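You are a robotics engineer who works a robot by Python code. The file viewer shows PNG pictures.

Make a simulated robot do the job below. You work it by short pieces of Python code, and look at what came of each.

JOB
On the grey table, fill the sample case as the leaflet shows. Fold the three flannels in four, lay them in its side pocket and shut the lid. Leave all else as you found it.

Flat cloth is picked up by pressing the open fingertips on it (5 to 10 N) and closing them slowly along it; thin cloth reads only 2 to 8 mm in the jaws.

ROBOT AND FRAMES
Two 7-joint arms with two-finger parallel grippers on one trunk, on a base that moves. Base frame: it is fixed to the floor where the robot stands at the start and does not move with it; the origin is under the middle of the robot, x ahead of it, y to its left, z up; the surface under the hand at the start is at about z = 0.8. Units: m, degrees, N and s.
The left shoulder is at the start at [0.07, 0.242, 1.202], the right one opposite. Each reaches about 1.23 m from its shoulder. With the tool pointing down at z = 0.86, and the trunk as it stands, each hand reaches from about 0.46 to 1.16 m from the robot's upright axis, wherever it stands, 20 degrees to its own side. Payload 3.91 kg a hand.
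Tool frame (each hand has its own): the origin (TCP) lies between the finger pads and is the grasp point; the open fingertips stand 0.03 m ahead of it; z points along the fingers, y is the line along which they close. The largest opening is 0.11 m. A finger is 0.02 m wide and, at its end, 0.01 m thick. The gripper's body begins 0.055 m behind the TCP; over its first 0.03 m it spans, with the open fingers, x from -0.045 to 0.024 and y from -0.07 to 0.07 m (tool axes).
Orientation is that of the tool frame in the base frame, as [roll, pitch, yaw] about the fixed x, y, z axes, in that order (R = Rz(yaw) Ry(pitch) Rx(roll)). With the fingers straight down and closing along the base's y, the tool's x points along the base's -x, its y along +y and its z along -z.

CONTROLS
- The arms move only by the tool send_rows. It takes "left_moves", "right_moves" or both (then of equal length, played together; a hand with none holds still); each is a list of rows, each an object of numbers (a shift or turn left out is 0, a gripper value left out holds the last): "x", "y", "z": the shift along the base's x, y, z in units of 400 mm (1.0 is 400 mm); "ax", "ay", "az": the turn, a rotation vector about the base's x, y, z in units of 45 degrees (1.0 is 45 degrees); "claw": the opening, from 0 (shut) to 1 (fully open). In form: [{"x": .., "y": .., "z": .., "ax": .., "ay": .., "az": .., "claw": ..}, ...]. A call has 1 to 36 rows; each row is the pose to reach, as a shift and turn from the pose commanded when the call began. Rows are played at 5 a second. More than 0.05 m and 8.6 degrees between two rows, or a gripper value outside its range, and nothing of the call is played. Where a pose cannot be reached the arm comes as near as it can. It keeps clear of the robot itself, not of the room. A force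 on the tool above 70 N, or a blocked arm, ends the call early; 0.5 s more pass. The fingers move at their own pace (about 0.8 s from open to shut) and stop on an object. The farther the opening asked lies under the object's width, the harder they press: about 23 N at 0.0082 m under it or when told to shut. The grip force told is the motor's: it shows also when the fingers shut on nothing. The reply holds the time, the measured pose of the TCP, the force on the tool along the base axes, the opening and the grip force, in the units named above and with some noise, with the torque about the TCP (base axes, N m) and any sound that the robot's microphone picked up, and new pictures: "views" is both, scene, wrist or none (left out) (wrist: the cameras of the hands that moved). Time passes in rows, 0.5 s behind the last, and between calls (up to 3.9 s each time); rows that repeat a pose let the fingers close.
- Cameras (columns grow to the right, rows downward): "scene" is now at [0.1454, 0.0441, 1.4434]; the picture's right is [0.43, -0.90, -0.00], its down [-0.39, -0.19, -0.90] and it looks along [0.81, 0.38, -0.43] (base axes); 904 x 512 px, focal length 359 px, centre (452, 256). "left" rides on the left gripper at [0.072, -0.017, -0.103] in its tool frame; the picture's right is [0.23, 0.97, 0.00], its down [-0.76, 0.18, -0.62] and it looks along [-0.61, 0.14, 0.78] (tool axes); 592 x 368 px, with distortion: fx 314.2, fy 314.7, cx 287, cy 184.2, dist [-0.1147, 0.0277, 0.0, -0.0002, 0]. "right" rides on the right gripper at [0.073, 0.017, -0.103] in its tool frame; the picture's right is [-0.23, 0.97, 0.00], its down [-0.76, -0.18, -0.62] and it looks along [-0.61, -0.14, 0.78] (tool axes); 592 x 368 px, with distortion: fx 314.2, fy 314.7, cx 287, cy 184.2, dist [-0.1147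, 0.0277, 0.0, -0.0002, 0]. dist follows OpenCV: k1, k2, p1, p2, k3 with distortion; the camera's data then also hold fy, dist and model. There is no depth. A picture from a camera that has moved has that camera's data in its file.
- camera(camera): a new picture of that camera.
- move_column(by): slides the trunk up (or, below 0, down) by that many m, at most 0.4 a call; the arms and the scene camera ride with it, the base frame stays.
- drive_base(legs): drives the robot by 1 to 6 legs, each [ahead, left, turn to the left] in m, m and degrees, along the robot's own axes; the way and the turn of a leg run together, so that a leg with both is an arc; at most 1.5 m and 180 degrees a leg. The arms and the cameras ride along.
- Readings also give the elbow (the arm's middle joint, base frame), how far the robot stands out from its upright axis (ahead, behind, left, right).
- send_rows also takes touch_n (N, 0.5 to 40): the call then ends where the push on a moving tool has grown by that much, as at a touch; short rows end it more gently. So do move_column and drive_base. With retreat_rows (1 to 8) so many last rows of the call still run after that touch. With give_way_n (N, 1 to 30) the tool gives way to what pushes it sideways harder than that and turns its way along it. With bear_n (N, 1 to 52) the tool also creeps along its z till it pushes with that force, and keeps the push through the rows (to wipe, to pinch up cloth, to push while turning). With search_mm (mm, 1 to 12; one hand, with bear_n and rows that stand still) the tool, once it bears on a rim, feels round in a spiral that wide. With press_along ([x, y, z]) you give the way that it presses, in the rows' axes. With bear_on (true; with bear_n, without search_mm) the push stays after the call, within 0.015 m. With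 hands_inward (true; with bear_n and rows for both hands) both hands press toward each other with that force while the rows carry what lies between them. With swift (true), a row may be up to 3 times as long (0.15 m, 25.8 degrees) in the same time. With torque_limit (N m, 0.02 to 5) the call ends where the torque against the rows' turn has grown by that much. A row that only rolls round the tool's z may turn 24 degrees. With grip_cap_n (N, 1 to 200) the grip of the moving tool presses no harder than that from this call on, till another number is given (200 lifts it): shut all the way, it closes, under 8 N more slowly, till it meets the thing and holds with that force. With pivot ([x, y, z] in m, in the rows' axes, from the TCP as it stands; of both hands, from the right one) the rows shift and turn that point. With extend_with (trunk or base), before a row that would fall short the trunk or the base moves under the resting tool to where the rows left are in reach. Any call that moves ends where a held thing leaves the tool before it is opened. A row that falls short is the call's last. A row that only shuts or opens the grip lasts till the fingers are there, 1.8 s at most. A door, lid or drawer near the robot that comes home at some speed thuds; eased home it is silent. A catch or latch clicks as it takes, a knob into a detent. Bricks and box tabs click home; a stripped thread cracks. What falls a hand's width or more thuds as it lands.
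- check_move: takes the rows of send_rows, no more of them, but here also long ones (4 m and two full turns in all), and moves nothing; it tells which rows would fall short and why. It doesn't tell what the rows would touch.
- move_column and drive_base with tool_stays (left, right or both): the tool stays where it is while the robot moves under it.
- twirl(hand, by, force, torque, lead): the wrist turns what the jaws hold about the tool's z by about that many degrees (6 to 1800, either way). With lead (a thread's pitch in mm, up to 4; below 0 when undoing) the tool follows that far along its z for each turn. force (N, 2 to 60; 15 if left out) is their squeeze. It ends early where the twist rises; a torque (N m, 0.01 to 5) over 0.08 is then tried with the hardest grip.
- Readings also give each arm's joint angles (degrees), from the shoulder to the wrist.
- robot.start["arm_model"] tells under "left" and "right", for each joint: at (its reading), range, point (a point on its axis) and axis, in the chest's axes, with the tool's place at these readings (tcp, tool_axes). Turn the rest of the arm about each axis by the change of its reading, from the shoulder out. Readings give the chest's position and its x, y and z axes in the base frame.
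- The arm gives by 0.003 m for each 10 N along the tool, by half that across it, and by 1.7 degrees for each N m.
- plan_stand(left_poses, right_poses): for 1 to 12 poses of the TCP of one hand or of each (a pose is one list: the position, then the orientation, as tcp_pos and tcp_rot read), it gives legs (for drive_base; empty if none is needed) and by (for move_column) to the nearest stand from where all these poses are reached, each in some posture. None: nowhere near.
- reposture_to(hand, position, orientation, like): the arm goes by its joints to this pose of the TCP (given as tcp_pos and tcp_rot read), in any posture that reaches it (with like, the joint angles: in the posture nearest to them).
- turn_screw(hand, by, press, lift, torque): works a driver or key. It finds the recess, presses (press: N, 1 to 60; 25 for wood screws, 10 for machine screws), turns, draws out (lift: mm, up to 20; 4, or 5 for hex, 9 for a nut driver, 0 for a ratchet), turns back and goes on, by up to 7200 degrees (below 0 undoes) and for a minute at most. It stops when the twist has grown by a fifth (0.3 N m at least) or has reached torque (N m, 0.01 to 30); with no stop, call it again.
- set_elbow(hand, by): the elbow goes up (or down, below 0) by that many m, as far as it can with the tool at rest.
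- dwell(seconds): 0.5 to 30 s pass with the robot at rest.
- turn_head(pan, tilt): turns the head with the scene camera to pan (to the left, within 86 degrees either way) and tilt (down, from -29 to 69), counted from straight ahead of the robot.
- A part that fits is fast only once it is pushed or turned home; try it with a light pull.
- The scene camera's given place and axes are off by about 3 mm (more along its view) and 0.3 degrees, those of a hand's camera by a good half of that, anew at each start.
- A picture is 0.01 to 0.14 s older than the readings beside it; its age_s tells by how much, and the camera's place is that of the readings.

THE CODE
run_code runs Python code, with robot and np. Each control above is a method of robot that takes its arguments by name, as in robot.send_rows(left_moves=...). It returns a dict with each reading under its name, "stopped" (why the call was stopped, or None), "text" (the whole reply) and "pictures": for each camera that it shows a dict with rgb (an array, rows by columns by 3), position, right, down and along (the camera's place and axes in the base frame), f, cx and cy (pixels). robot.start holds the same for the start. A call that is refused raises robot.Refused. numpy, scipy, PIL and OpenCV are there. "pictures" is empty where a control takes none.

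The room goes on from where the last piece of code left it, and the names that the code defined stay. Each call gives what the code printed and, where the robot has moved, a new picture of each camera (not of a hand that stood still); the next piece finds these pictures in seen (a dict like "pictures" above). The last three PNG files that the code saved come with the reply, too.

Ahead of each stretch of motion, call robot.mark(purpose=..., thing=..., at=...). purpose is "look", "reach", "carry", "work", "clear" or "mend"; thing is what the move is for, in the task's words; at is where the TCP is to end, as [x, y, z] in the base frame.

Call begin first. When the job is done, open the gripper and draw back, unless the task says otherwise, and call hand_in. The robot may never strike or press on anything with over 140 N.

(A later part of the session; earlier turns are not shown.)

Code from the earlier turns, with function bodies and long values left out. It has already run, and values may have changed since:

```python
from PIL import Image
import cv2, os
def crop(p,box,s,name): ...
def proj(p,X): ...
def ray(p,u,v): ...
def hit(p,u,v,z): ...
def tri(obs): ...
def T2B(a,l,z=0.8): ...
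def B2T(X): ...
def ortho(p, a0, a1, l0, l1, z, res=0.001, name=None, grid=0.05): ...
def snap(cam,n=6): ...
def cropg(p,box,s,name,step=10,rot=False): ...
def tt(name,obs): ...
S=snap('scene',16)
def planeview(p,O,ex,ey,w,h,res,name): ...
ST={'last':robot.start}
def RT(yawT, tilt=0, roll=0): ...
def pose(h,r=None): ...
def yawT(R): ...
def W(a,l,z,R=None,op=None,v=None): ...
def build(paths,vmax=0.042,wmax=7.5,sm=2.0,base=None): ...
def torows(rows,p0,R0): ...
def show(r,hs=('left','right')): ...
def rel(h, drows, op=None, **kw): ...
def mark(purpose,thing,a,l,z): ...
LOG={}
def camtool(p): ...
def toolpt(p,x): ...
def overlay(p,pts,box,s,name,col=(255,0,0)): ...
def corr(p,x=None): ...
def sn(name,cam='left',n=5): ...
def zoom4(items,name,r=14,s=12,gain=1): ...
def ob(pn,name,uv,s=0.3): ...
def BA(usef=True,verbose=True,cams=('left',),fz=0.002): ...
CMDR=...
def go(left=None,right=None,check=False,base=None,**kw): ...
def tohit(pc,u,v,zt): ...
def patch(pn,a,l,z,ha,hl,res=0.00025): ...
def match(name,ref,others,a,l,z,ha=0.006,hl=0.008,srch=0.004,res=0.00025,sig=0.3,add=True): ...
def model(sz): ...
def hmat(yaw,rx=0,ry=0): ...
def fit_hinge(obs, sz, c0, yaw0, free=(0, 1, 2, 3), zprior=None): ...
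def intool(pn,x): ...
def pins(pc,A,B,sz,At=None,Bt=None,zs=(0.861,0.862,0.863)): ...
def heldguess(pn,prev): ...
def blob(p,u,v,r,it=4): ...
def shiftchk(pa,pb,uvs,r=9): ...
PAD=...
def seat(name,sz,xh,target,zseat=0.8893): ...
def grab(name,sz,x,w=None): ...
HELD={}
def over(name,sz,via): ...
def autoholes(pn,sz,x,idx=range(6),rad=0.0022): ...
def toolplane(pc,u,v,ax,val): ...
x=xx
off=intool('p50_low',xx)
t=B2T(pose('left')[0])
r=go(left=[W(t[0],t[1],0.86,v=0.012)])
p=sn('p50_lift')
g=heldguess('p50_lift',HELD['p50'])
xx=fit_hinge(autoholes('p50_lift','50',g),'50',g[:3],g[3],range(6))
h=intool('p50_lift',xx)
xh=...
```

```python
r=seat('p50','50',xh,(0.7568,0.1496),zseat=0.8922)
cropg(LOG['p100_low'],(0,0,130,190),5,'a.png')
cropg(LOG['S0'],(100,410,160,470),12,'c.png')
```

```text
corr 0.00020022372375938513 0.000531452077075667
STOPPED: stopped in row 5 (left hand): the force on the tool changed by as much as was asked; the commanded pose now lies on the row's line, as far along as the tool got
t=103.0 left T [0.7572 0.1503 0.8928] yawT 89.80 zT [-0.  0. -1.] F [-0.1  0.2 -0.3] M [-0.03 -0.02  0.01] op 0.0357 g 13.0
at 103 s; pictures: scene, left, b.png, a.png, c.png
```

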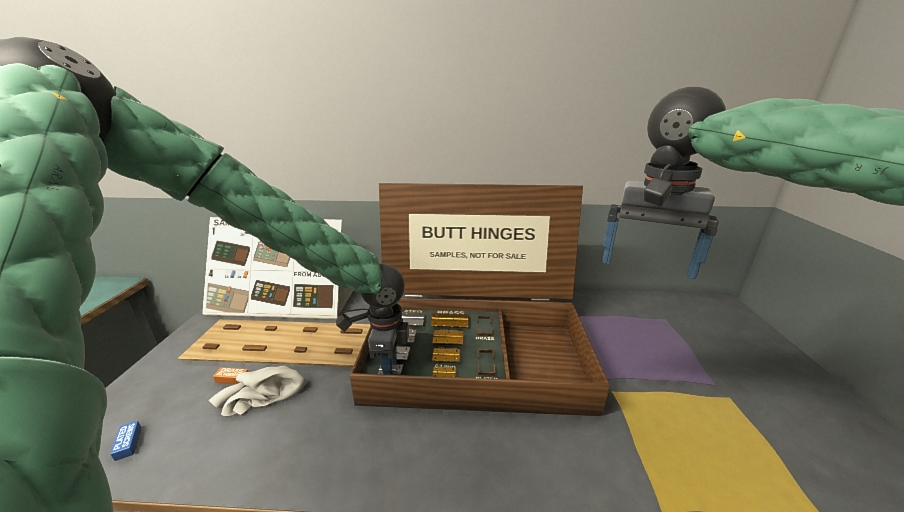

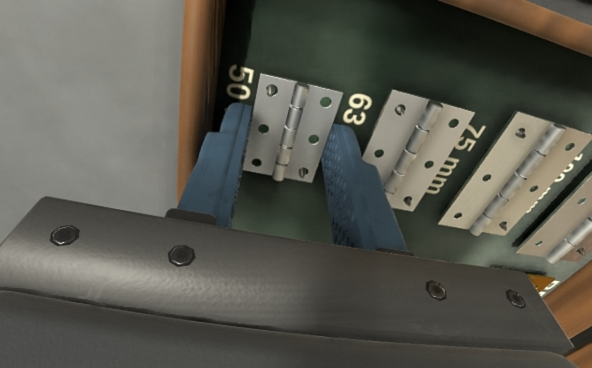

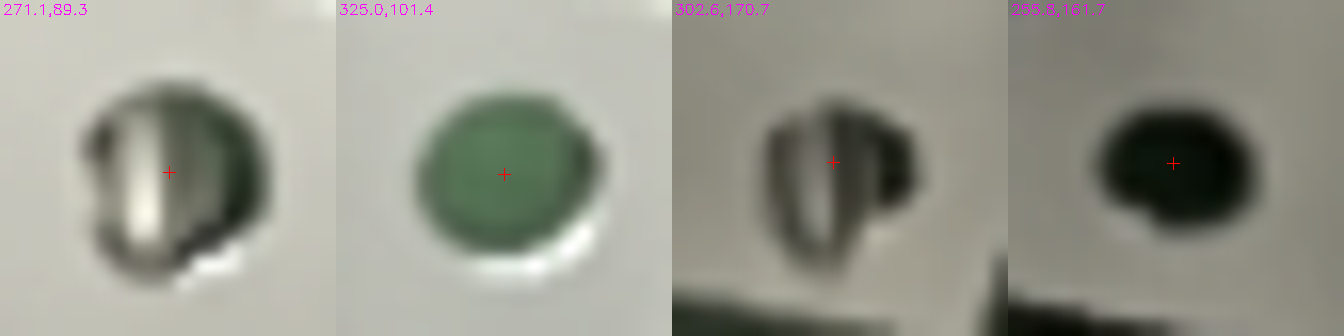

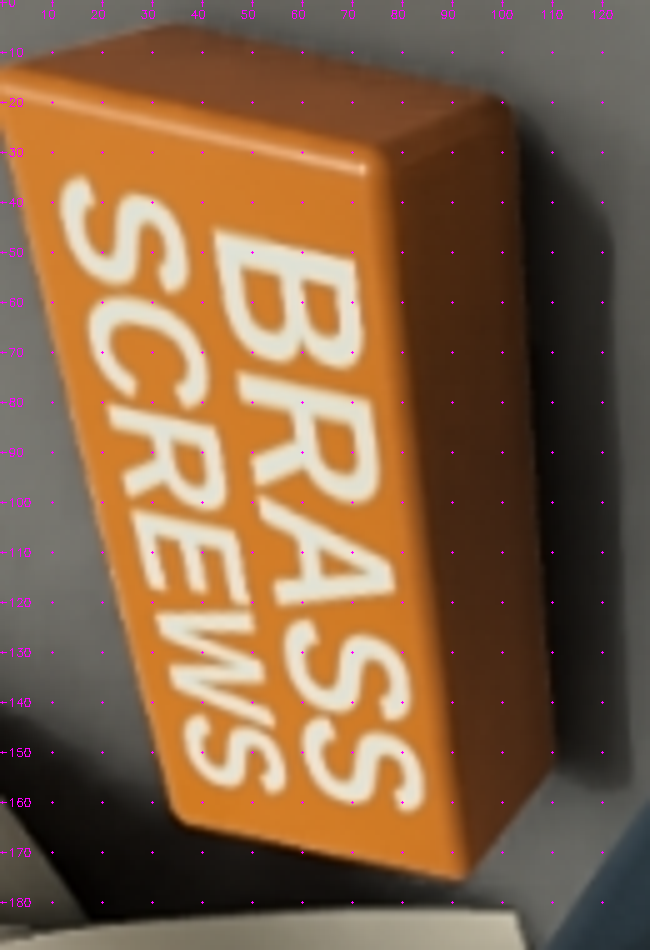

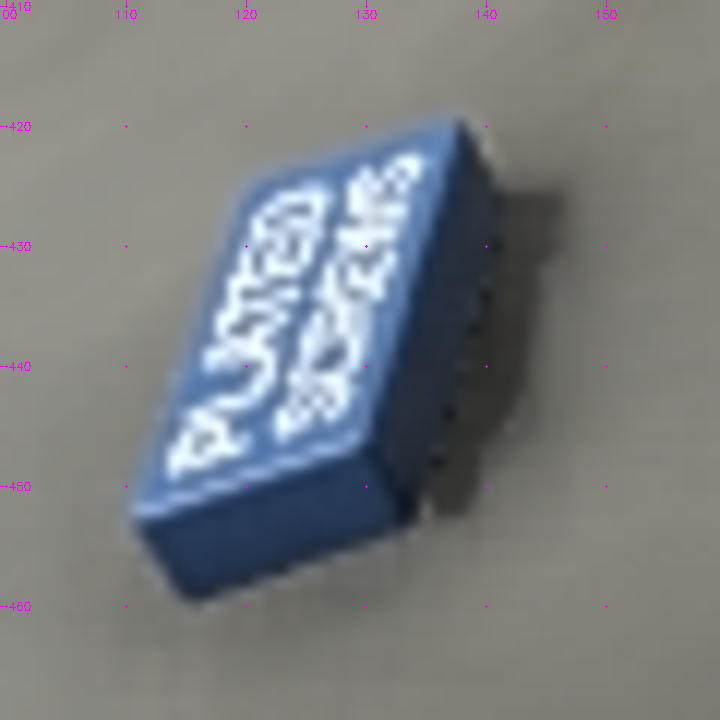

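```python
ql=corr(LOG['p100_low']); qh=corr(LOG['p100_hover'])
for nm,a,b in [('B top-left',(70.3,51.5),(138.8,26.2)),('farright top',(93,175.5),(141.5,123)),('nearright top',(34.5,163.7),(98.7,114)),('farright bottom',(110.8,153),(154,104))]:
    X,e=tri([(ql,*a),(qh,*b)]); print(nm,B2T(X),e)
for z in (0.817,0.819):
    C=np.array([B2T(hit(ql,*uv,z)) for uv in [(77,30),(93.5,176),(34.5,164),(-2,12.5)]]); print(z,C,C.mean(0),np.linalg.norm(C[0]-C[1]),np.linalg.norm(C[1]-C[2]))
print(B2T(hit(ql,101.5,19.5,.8)),B2T(hit(ql,111,153,.8)),B2T(hit(ql,34,4,.8)))
C=np.array([B2T(hit(S,*uv,0.818)) for uv in [(119.8,424.5),(137.7,419),(130,446.7),(110.2,452.8)]]); print(C,C.mean(0)); d=C[0]-C[3]+C[1]-C[2]; print(np.degrees(np.arctan2(d[1],d[0])),np.linalg.norm(d)/2)
ims=[]
for pn in ('L0','b75_pre','R0'):
    ortho(corr(LOG[pn]),0.72,1.03,-0.15,0.0,0.862,0.00033,'a.png',0.02); ims.append(np.array(Image.open('a.png')))
Image.fromarray(np.hstack(ims)).save('a.png')
ortho(qh,0.65,0.85,0.40,0.65,0.818,0.0004,'b.png',0.02)
```

```text
B top-left [0.7907 0.5677 0.8199] [array([-0.2, -0.3]), array([0.1, 0.2])]
farright top [0.7901 0.5059 0.8185] [array([-0.9, -0.6]), array([0.6, 0.5])]
nearright top [0.7618 0.5077 0.8198] [array([-0.1, -0. ]), array([0., 0.])]
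farright bottom [0.7975 0.518  0.813 ] [array([-2.4, -1.7]), array([1.7, 1.4])]
0.817 [[0.7929 0.5753 0.817 ]
 [0.7899 0.5039 0.817 ]
 [0.7594 0.5049 0.817 ]
 [0.7631 0.5764 0.817 ]] [0.7763 0.5402 0.817 ] 0.07146046522833016 0.03048731965423425
0.819 [[0.7941 0.576  0.819 ]
 [0.7911 0.5058 0.819 ]
 [0.7611 0.5067 0.819 ]
 [0.7647 0.5771 0.819 ]] [0.7778 0.5414 0.819 ] 0.07029213290024111 0.02998887172173047
[0.7943 0.576  0.8   ] [0.7919 0.5072 0.8   ] [0.7658 0.5773 0.8   ]
[[0.6263 0.6848 0.818 ]
 [0.6408 0.6595 0.818 ]
 [0.5799 0.6218 0.818 ]
 [0.566  0.6482 0.818 ]] [0.6033 0.6536 0.818 ]
31.526641163254308 0.07112605608667202
at 103 s; pictures: a.png, b.png
```

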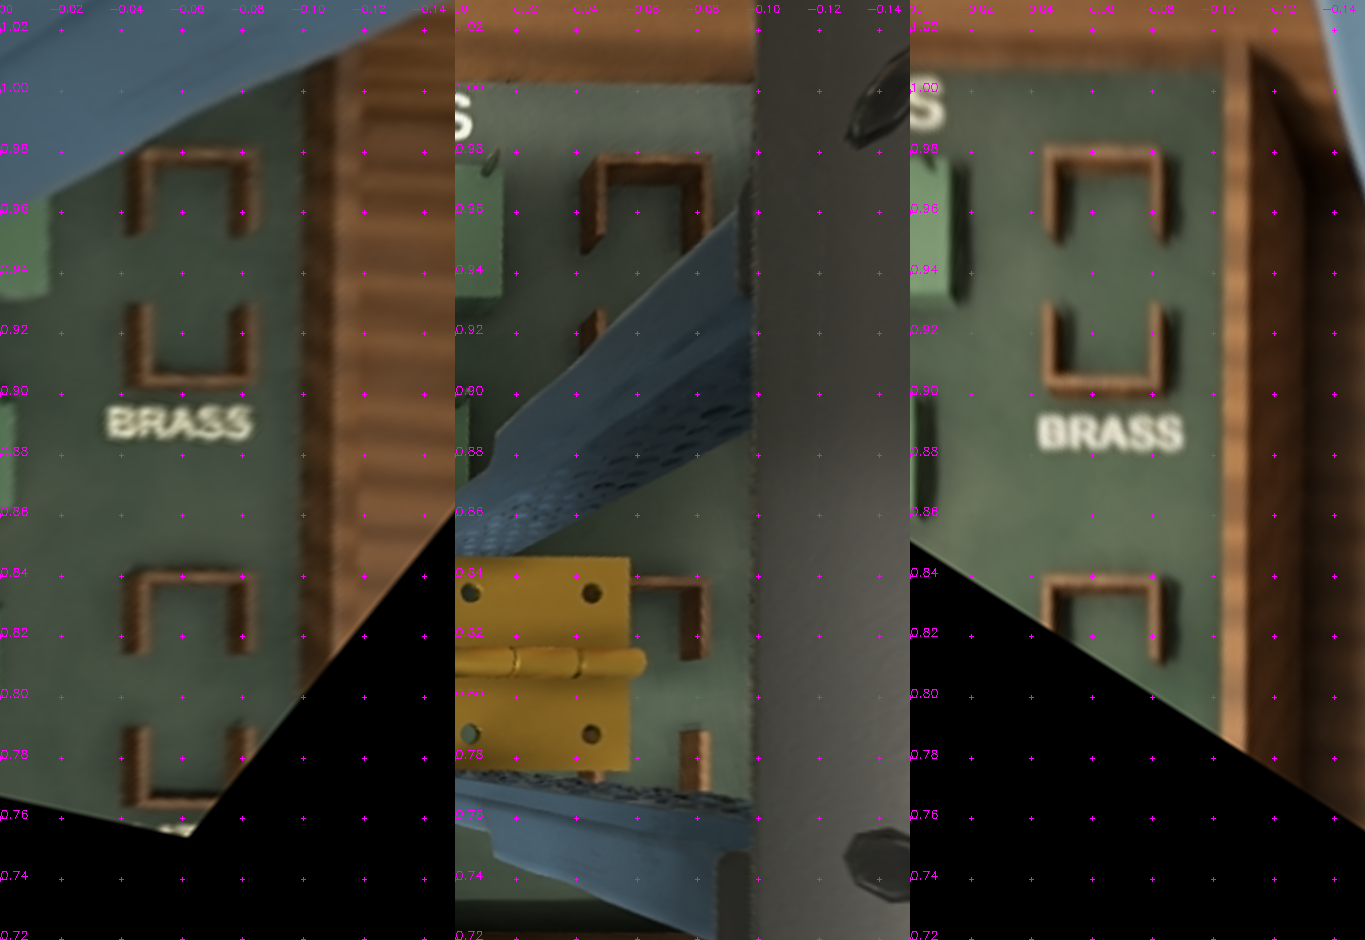

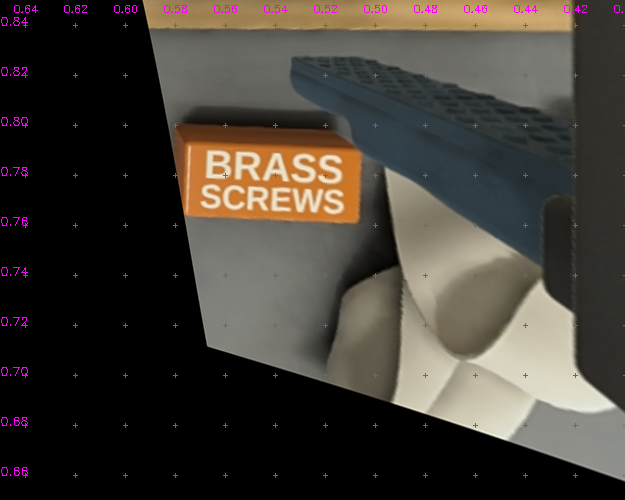

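```python
mark('clear','50 mm plated hinge',0.757,0.15,0.95)
r=rel('left',[(0.0003,0,0,0.040)])
mark('reach','box of brass screws',0.7785,0.5425,0.8408)
r=go(left=[W(0.7578,0.15,0.92,v=0.025),W(0.762,0.19,0.95),W(0.778,0.48,0.945,RT(87.4),0.048),W(0.7785,0.5425,0.895),W(0.7785,0.5425,0.868,v=0.03),W(0.7785,0.5425,0.8408,v=0.015)])
p=sn('ob_low')
cropg(p,(180,20,420,240),4,'a.png')
```

```text
t=103.8 left T [0.7573 0.1495 0.8921] yawT 89.80 zT [-0.  0. -1.] F [-0.1  0.3  0.5] M [-0.04 -0.02  0.  ] op 0.0398 g 0.0
t=107.4 left T [0.778  0.5431 0.8411] yawT 87.70 zT [ 0. -0. -1.] F [0.2 0.2 0.3] M [-0.03  0.03  0.01] op 0.0467 g 0.0
at 107 s; pictures: scene, left, a.png
```

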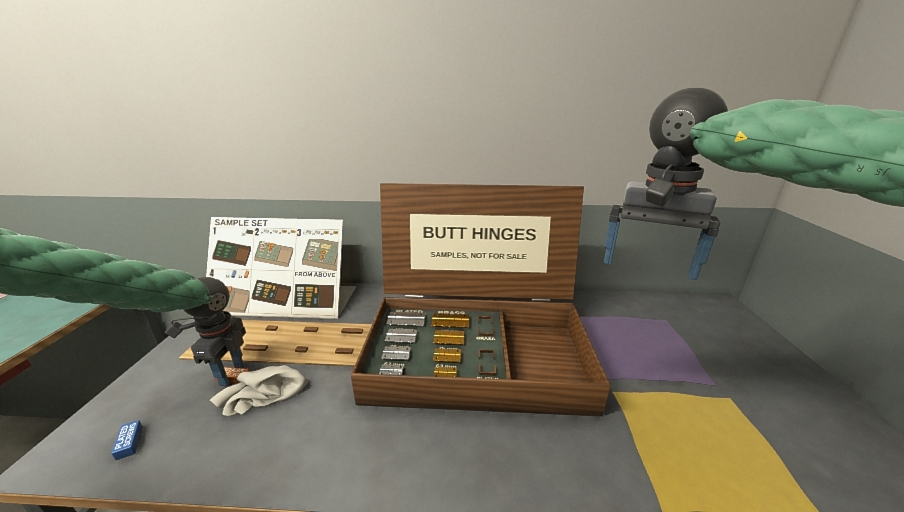

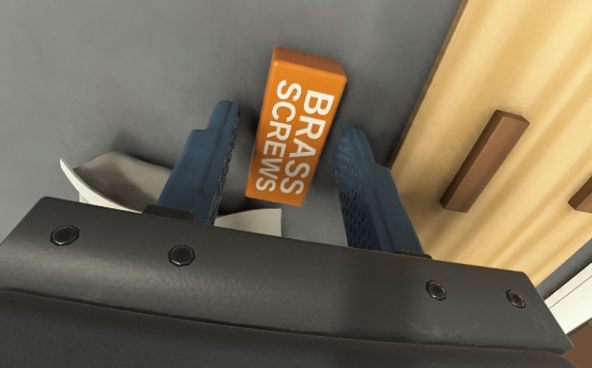

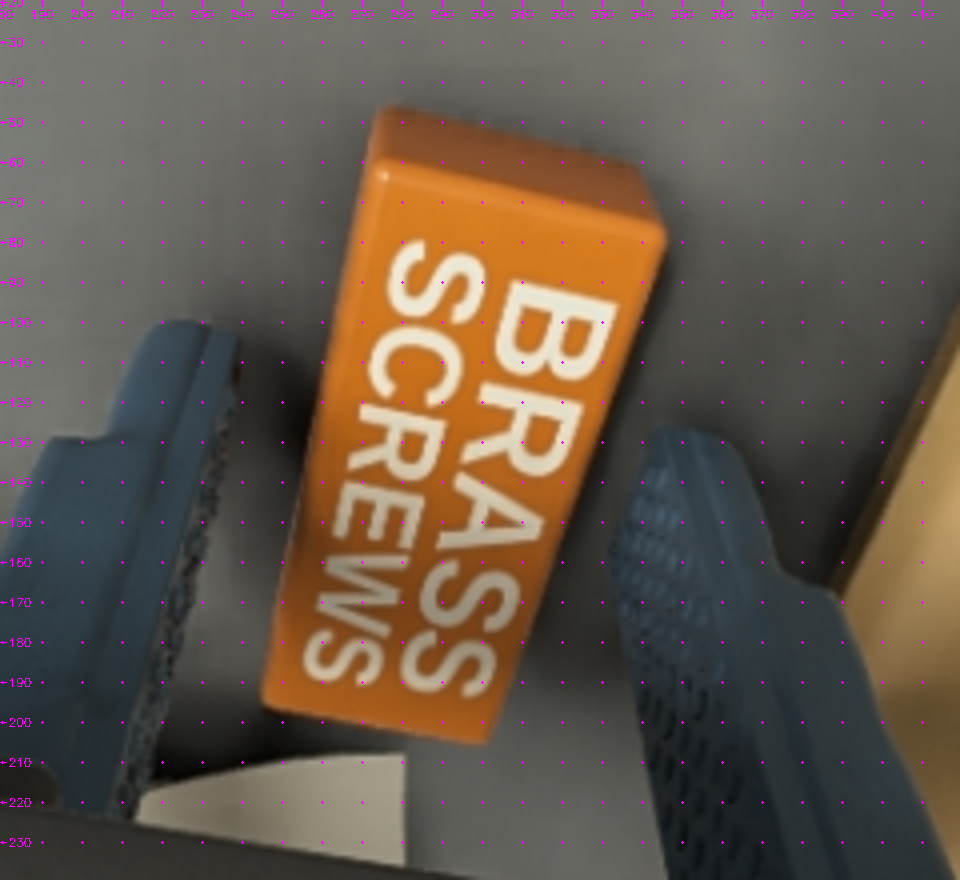

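```python
r=rel('left',[(0,0,0,0.020)])
p=sn('ob_grip')
mark('carry','box of brass screws',0.941,-0.0645,0.895)
t=B2T(pose('left')[0])
r=go(left=[W(t[0],t[1]+0.003,0.875,v=0.03),W(0.80,0.47,0.955,RT(100)),W(0.90,0.15,0.965,RT(160)),W(0.935,-0.01,0.945,RT(179.7))])
p=sn('ob_pre',n=8)
cropg(p,(100,0,420,240),4,'a.png')
ortho(corr(p),0.86,1.03,-0.13,0.05,0.863,0.0002,'b.png',0.01)
```

```text
t=109.2 left T [0.7784 0.5423 0.8412] yawT 87.50 zT [-0.    -0.002 -1.   ] F [0.2 0.4 0.3] M [-0.06  0.01  0.01] op 0.0295 g 13.0
t=113.3 left T [ 0.9347 -0.0105  0.9452] yawT 179.90 zT [-0.002  0.003 -1.   ] F [-0.2  0.4 -0.2] M [-0.05 -0.01  0.  ] op 0.0295 g 12.4
at 113 s; pictures: scene, left, a.png, b.png
```

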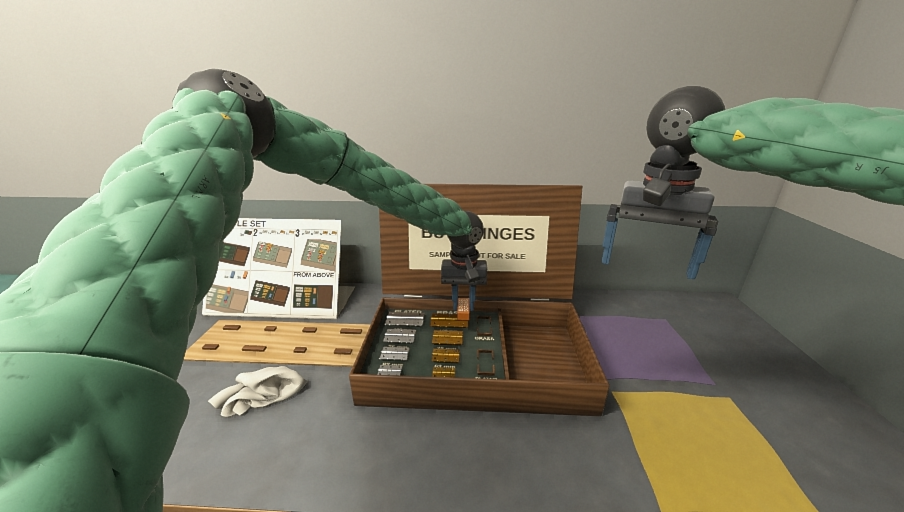

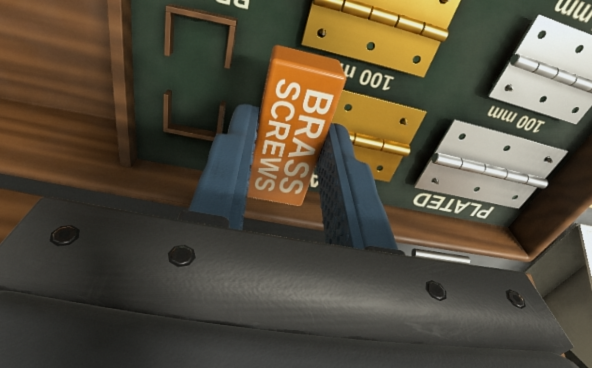

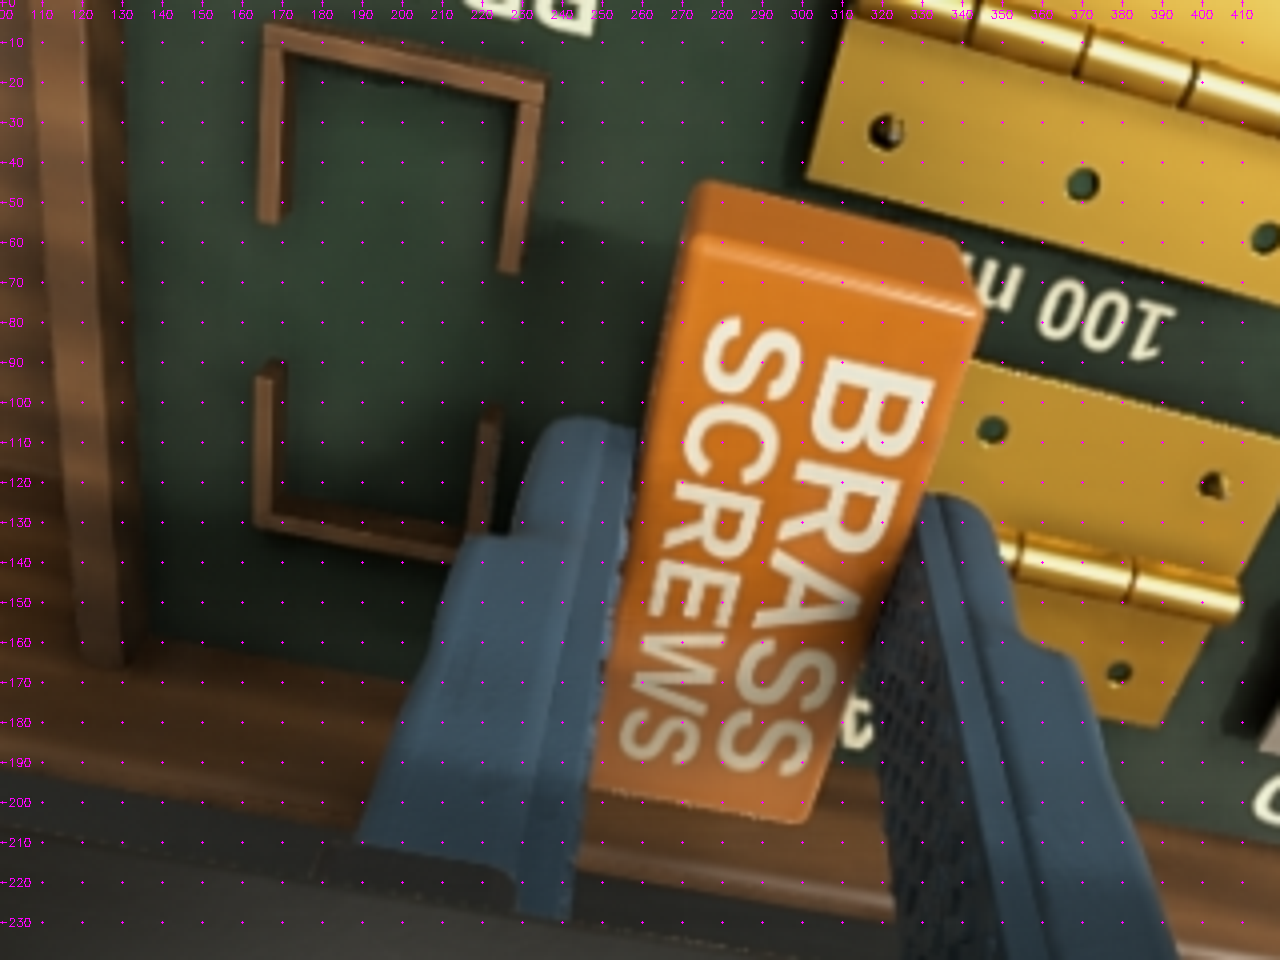

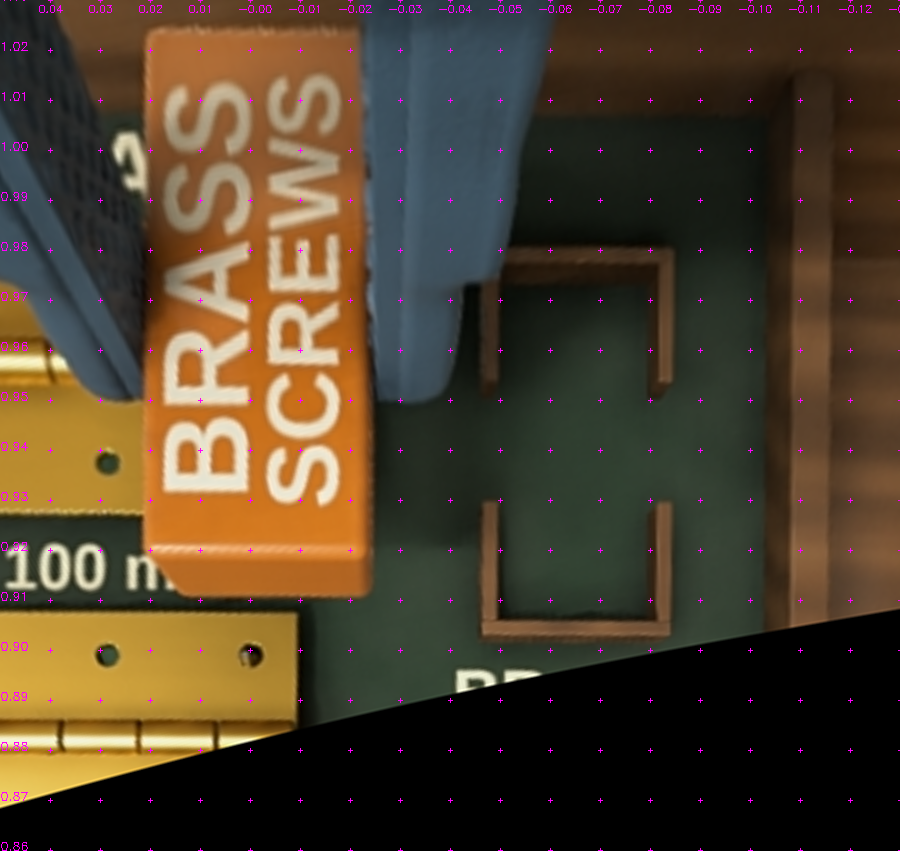

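```python
pc=corr(LOG['ob_pre'])
for z in (0.861,0.862,0.863):
    C=np.array([B2T(hit(pc,*uv,z)) for uv in [(165.5,6.3),(235.8,21),(163,130.8)]]); print(z,(C[1]+C[2])/2,np.linalg.norm(C[0]-C[1]),np.linalg.norm(C[0]-C[2]),np.degrees(np.arctan2(*(C[0]-C[2])[[1,0]])))
def toolortho(pn,zt,name,res=0.0001):
    q=LOG[pn]; qc=corr(q); xs=np.arange(-0.045,0.045,res); ys=np.arange(0.03,-0.03,-res); Xg,Yg=np.meshgrid(xs,ys,indexing='ij')
    X=q['pose'][0]+q['pose'][1].apply(np.stack([Xg.ravel(),Yg.ravel(),np.full(Xg.size,zt)],1)); uv=proj(qc,X).astype(np.float32).reshape(*Xg.shape,2)
    im=cv2.remap(q['rgb'],uv[...,0],uv[...,1],cv2.INTER_CUBIC)
    for x in (-35,0,35):
        for y in (-15,0,15): cv2.drawMarker(im,((30-y)*10,(x+45)*10),(0,255,255),cv2.MARKER_CROSS,30,1)
    return im
Image.fromarray(np.hstack([toolortho('ob_pre',0.0215,'a'),toolortho('ob_pre',0.0412,'a')])).save('a.png')
x75=fit_hinge(autoholes('ob_pre','75',np.array([0.8815,0.0277,0.864,89.7,0,0]),(3,4)),'75',(0.8815,0.0277,0.864),89.7,free=(0,1))
```

```text
0.861 [ 0.9426 -0.0658  0.861 ] 0.038080437326600575 0.07759390418433577 179.53953304786893
0.862 [ 0.9422 -0.0656  0.862 ] 0.037872718214066105 0.07717064914718857 179.53953304786893
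0.863 [ 0.9418 -0.0654  0.863 ] 0.037664999101531656 0.07674739411004114 179.53953304786899
75 fit [ 0.8823  0.0285  0.864  89.7     0.      0.    ] rms 0.11
at 113 s; pictures: a.png
```

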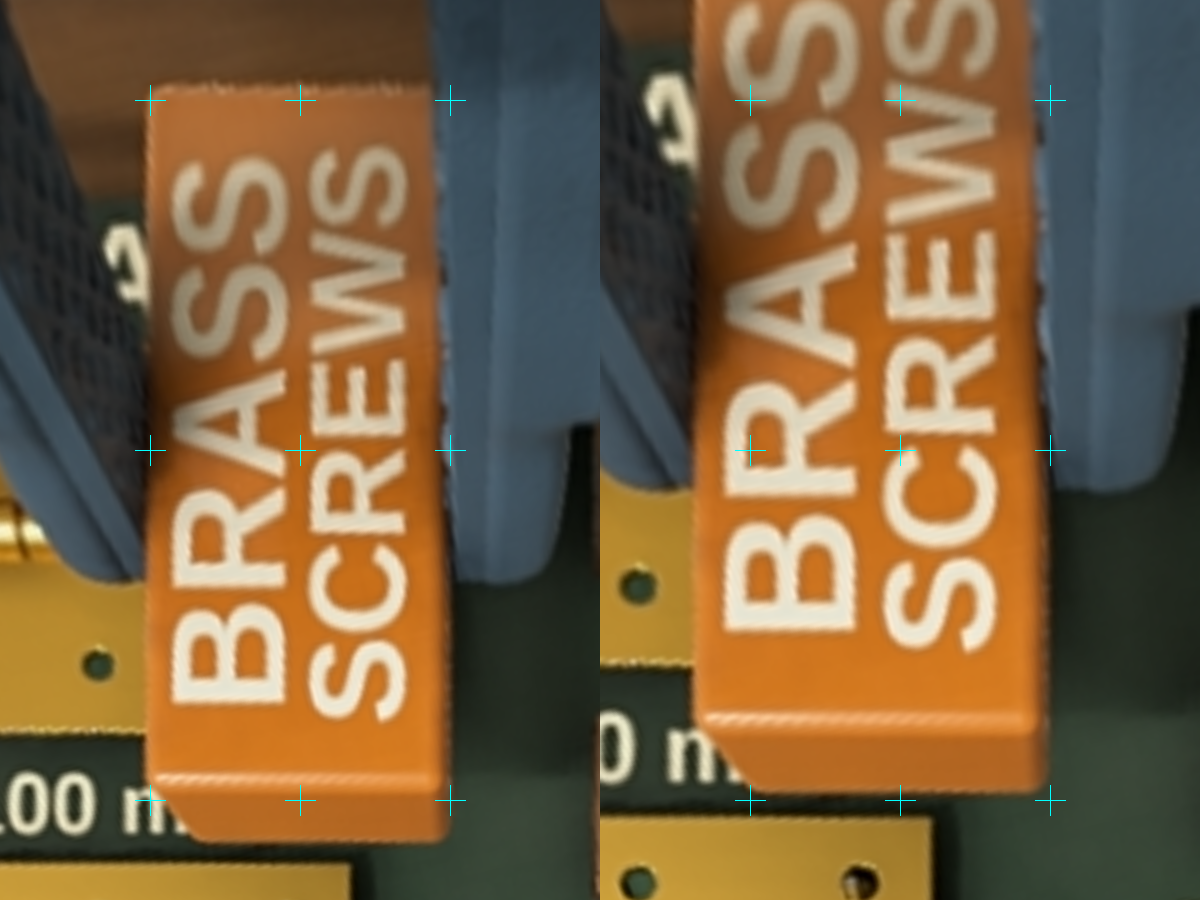

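```python
ta,tl=0.9412,-0.0659
r=go(left=[W(ta,tl+0.004,0.925,RT(179.55),v=0.025),W(ta,tl,0.917,v=0.015),W(ta,tl,0.909,v=0.012)])
p=sn('ob_pre2'); t=B2T(pose('left')[0]); da,dl=ta-t[0],tl-t[1]; print(da,dl)
D=0.892-t[2]
r=rel('left',[(da,dl,D*(i+1)/6) for i in range(6)],touch_n=5)
p=sn('ob_set')
cropg(p,(180,20,420,240),4,'a.png')
```

```text
t=114.6 left T [ 0.9398 -0.0557  0.9252] yawT 179.80 zT [-0.002  0.002 -1.   ] F [-0.1  0.6  0. ] M [-0.09 -0.01  0.01] op 0.0295 g 13.5
0.001373734023038753 -0.010204490487994697
t=115.3 left T [ 0.9394 -0.0566  0.9239] yawT 179.80 zT [-0.002  0.003 -1.   ] F [0.1 0.4 0. ] M [-0.06  0.01  0.01] op 0.0295 g 13.4
at 115 s; pictures: scene, left, a.png
```

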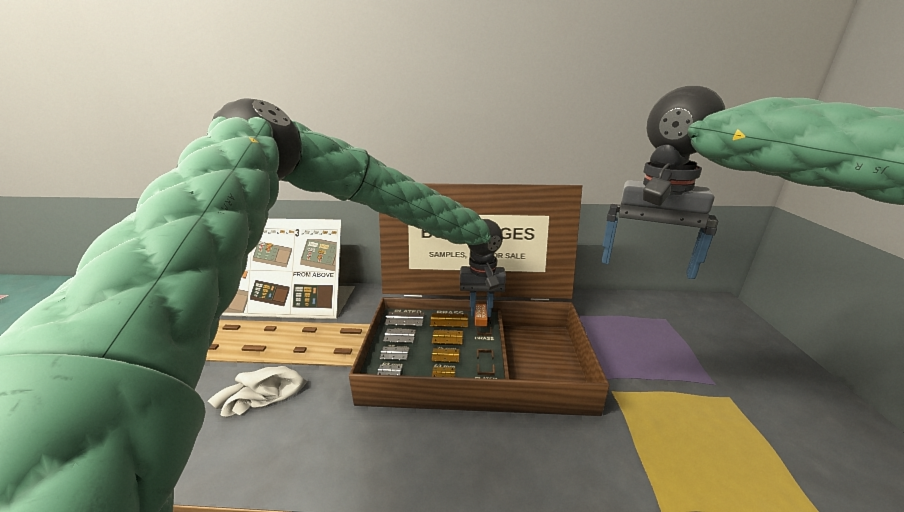

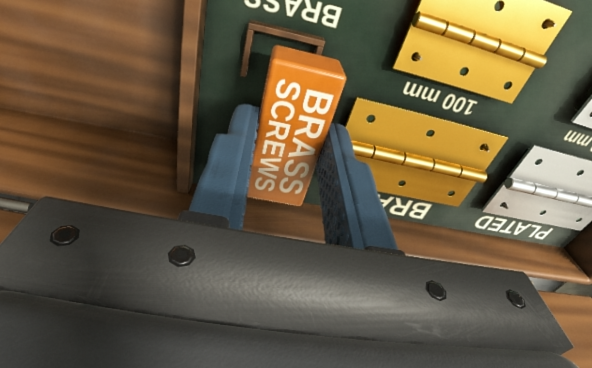

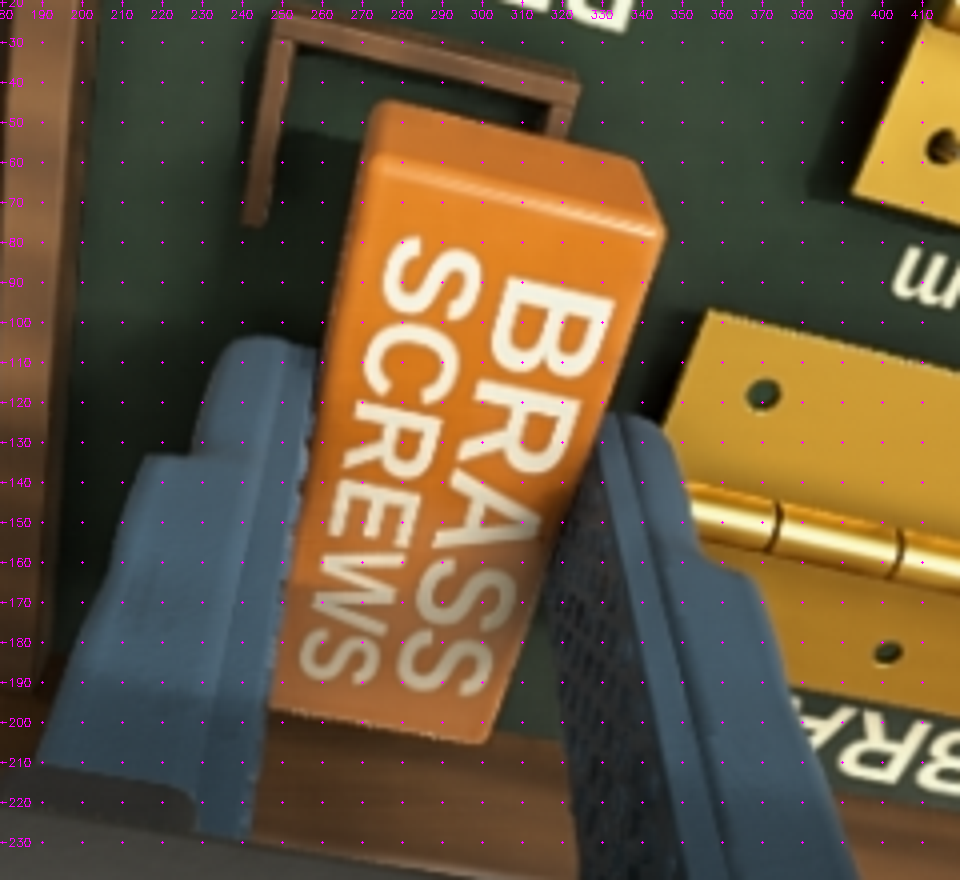

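```python
print(r['text'])
go(left=[W(ta,tl,0.895)],check=True)
```

```text
time: 115.3
left_tcp_pos: [0.8896, 0.3072, 0.9239]
left_tcp_rot: [179.8, -0.1, -157.7]
left_ft_force: [-0.1, 0.4, 0.0]
left_moment: [-0.06, -0.01, 0.01]
left_opening: 0.0295
left_grasp_force: 13.4
left_joint angles: [-65.0, 146.1, 39.3, 85.7, 116.8, -58.1, 57.1]
left_elbow: [0.501, 0.524, 1.372]
left hand out of reach, approached as far as the arm can: row 1 (row 1: joint 1, 2 at its end (1 is at the shoulder); short by 0.011 m and 0.0 degrees)
right_tcp_pos: [0.7395, -0.0231, 1.2047]
right_tcp_rot: [-179.9, -0.1, 180.0]
right_ft_force: [0.3, 0.3, 0.1]
right_moment: [-0.04, 0.05, 0.0]
right_opening: 0.11
right_grasp_force: 0.0
right_joint angles: [105.7, 30.3, -88.3, 101.2, -75.2, 96.6, -108.0]
right_elbow: [0.537, -0.484, 1.336]
left joints allow a turn about the tool's z of: [220.0, -110.0]
trunk travel left (down, up): [-0.648, 0.292]
robot x, y, heading: [0.0007, 0.0027, -0.0]
stands out: [0.96, 0.27, 0.63, 0.56]
chest position: [0.0135, 0.0014, 1.2024]
chest axes: [[0.9999, -0.0003, -0.0112], [0.0002, 1.0, -0.0011], [0.0112, 0.0011, 0.9999]]
head pan, tilt: [25.3, 25.2]
3 rows left hand would fall short: row 1, 2, 3 (row 1: joint 1, 2 at its end (1 is at the shoulder); short by 0.007 m and 0.0 degrees; another posture of the arm reaches the last pose; with extend_with the robot looks for a place from which the rows are in reach)
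at 115 s; pictures: scene
```

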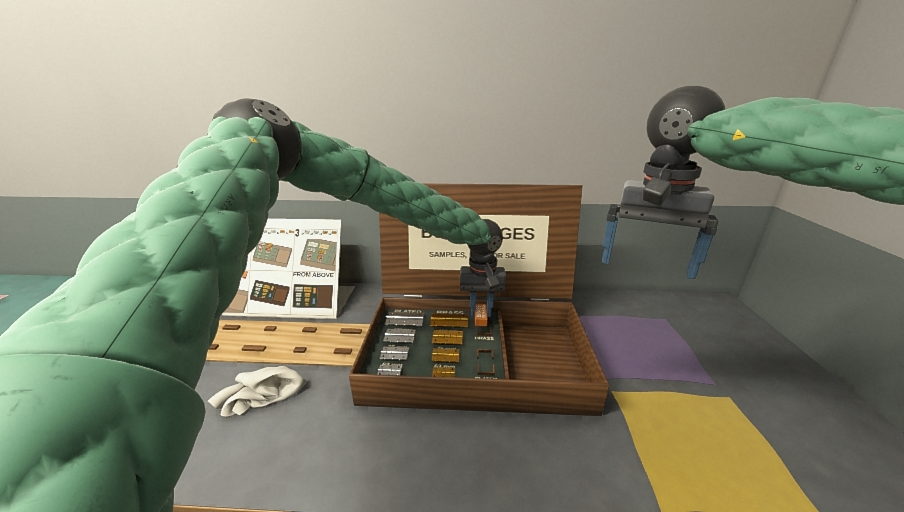

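```python
mark('carry','box of brass screws',ta,tl,0.895)
r=robot.move_column(by=-0.08,tool_stays='left'); ST['last']=r; show(r); print(r['left_joint angles'],r['left_elbow'])
go(left=[W(ta,tl,0.89)],check=True)
```

```text
t=117.2 left T [ 0.9399 -0.056   0.9253] yawT 179.80 zT [-0.002  0.003 -1.   ] F [ 0.4  0.1 -0.1] M [-0.03  0.06  0.01] op 0.0295 g 12.8
t=117.2 right T [ 0.6737 -0.3046  1.1253] yawT 157.50 zT [-0.002 -0.001 -1.   ] F [ 0.3 -0.2  0.1] M [0.02 0.06 0.01] op 0.11 g 0.1
[-60.0, 145.1, 40.9, 86.3, 118.8, -63.6, 56.2] [0.48, 0.532, 1.329]
3 rows every row is in reach
at 117 s; pictures: scene, right
```

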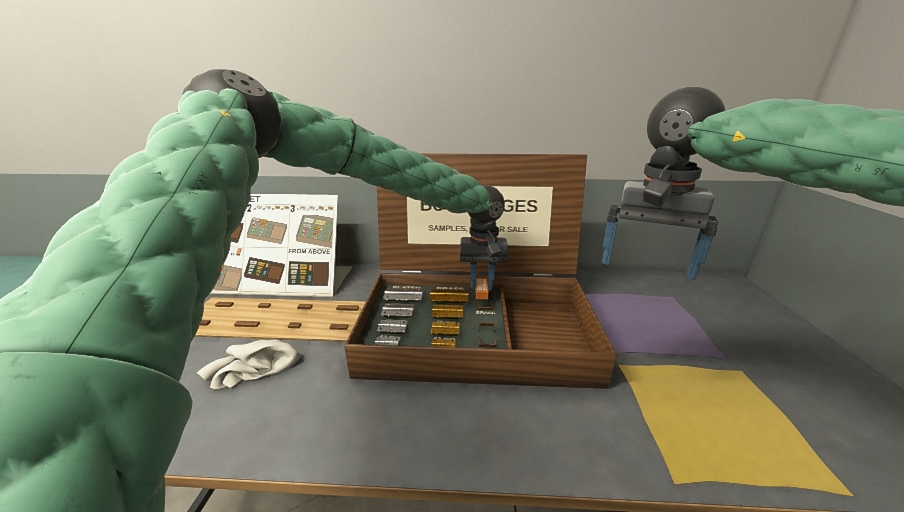

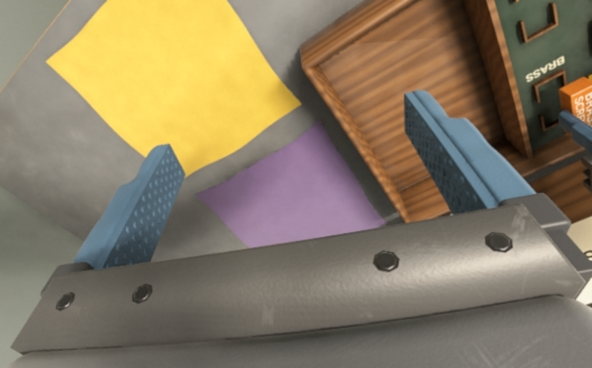

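```python
STD=set(robot.start.keys())|{"left joints allow a turn about the tool's z of","right joints allow a turn about the tool's z of"}
def show(r,hs=('left','right')):
    if r.get('stopped'): print('STOPPED:',r['stopped'][:90])
    for h in hs:
        p,R=pose(h,r); z=R.as_matrix()[:,2]
        print(f"t={r['time']} {h} T",B2T(p),'yawT %.2f'%yawT(R),'zT',B2T(z).round(3),'F',B2T(np.array(r[h+'_ft_force'])).round(1),'M',B2T(np.array(r[h+'_moment'])).round(2),'op',r[h+'_opening'],'g',r[h+'_grasp_force'],'q',r[h+'_joint angles'])
    ex=[l for l in r['text'].split('\n') if l.split(':')[0] not in STD and l.strip() and not l.startswith('stopped in')]
    if ex: print('  ',ex)
CMDR['left']=pose('left')[1]
r=go(left=[W(ta,tl,0.917,RT(179.55),v=0.012),W(ta,tl,0.909,v=0.012)])
p=sn('ob_pre2'); pc=corr(p)
C=np.array([[0.9422+sa*0.0388+sl*0.019*0.008,-0.0656+sl*0.019-sa*0.0388*0.008,0.862] for sa in (-1,1) for sl in (-1,1)])
overlay(pc,[T2B(*c) for c in C],(220,10,400,140),7,'a.png',(0,255,255))
```

```text
t=118.3 left T [ 0.9406 -0.0658  0.9085] yawT 179.30 zT [-0.002 -0.007 -1.   ] F [ 0.2  0.4 -0.4] M [-0.06  0.02  0.01] op 0.0295 g 12.7 q [-61.5, 145.8, 41.2, 85.6, 118.7, -62.2, 56.0]
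at 118 s; pictures: scene, left, a.png
```

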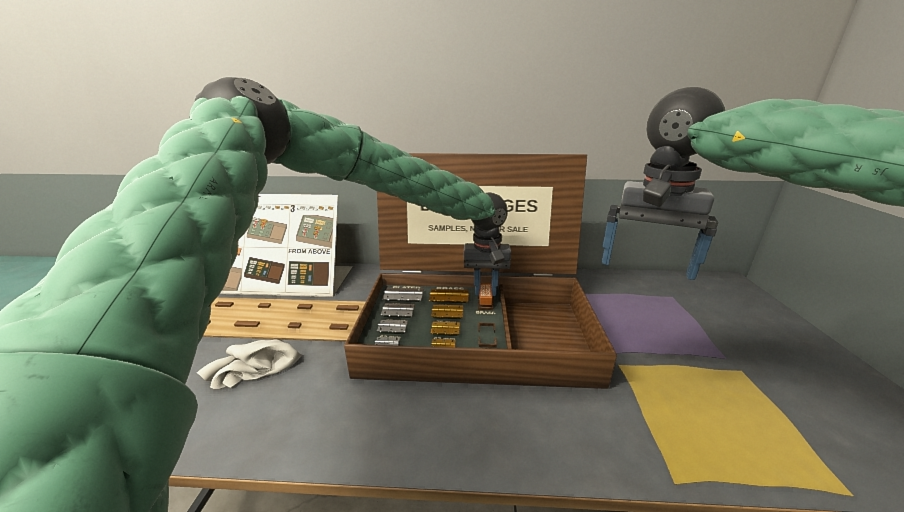

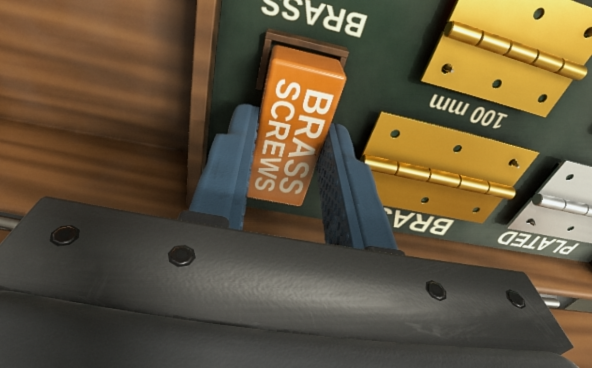

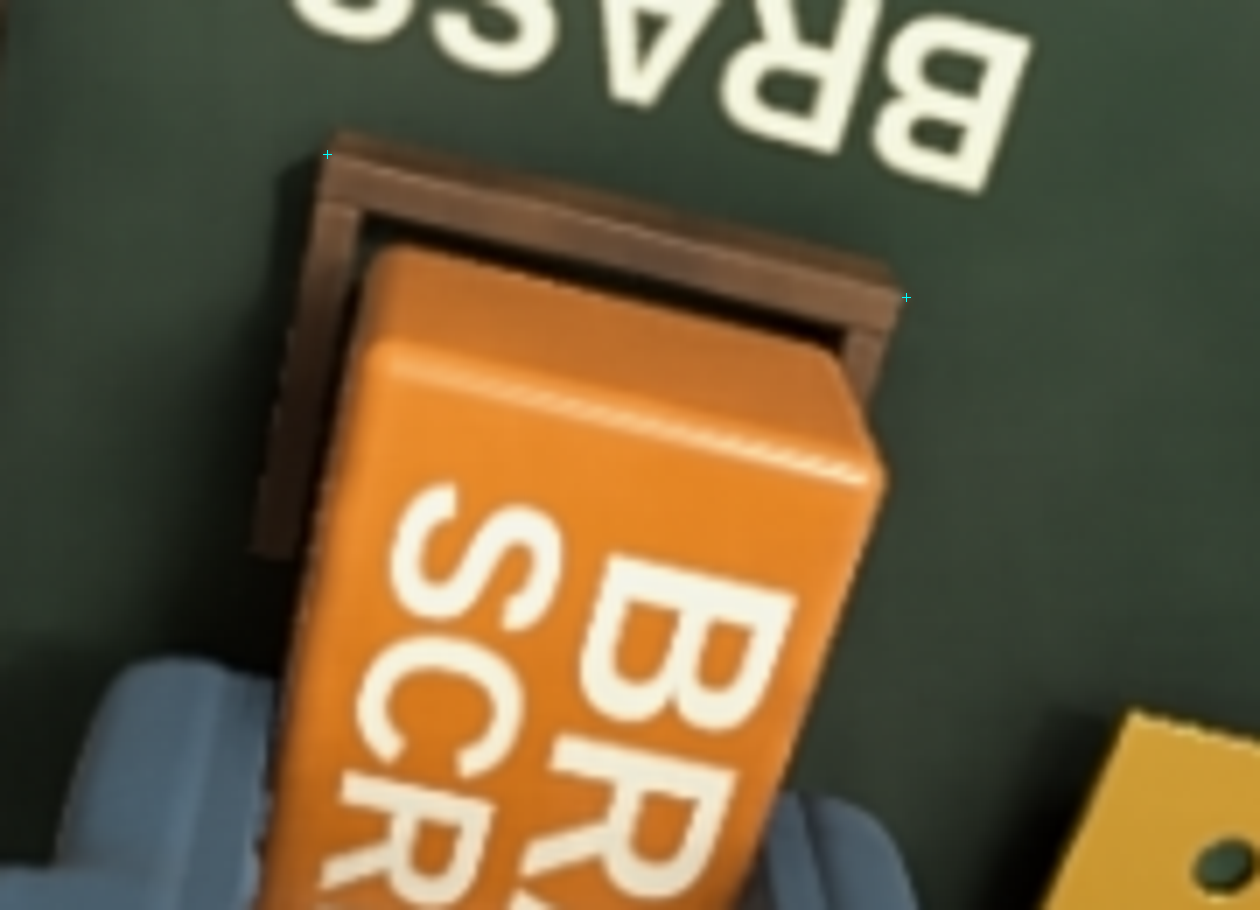

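```python
da,dl=0.0005,0.0002; D=0.892-0.9085
r=rel('left',[(da,dl,D*(i+1)/6) for i in range(6)],touch_n=5)
p=sn('ob_set')
cropg(p,(200,20,400,220),4,'a.png')
```

```text
STOPPED: stopped in row 6 (left hand): the force on the tool changed by as much as was asked; the c
t=120.3 left T [ 0.9421 -0.0657  0.8954] yawT 179.30 zT [-0.002 -0.007 -1.   ] F [-0.1  0.3  0.9] M [-0.07 -0.06  0.  ] op 0.0295 g 13.1 q [-62.4, 146.0, 40.9, 85.3, 118.4, -61.4, 56.0]
at 120 s; pictures: scene, left, a.png
```

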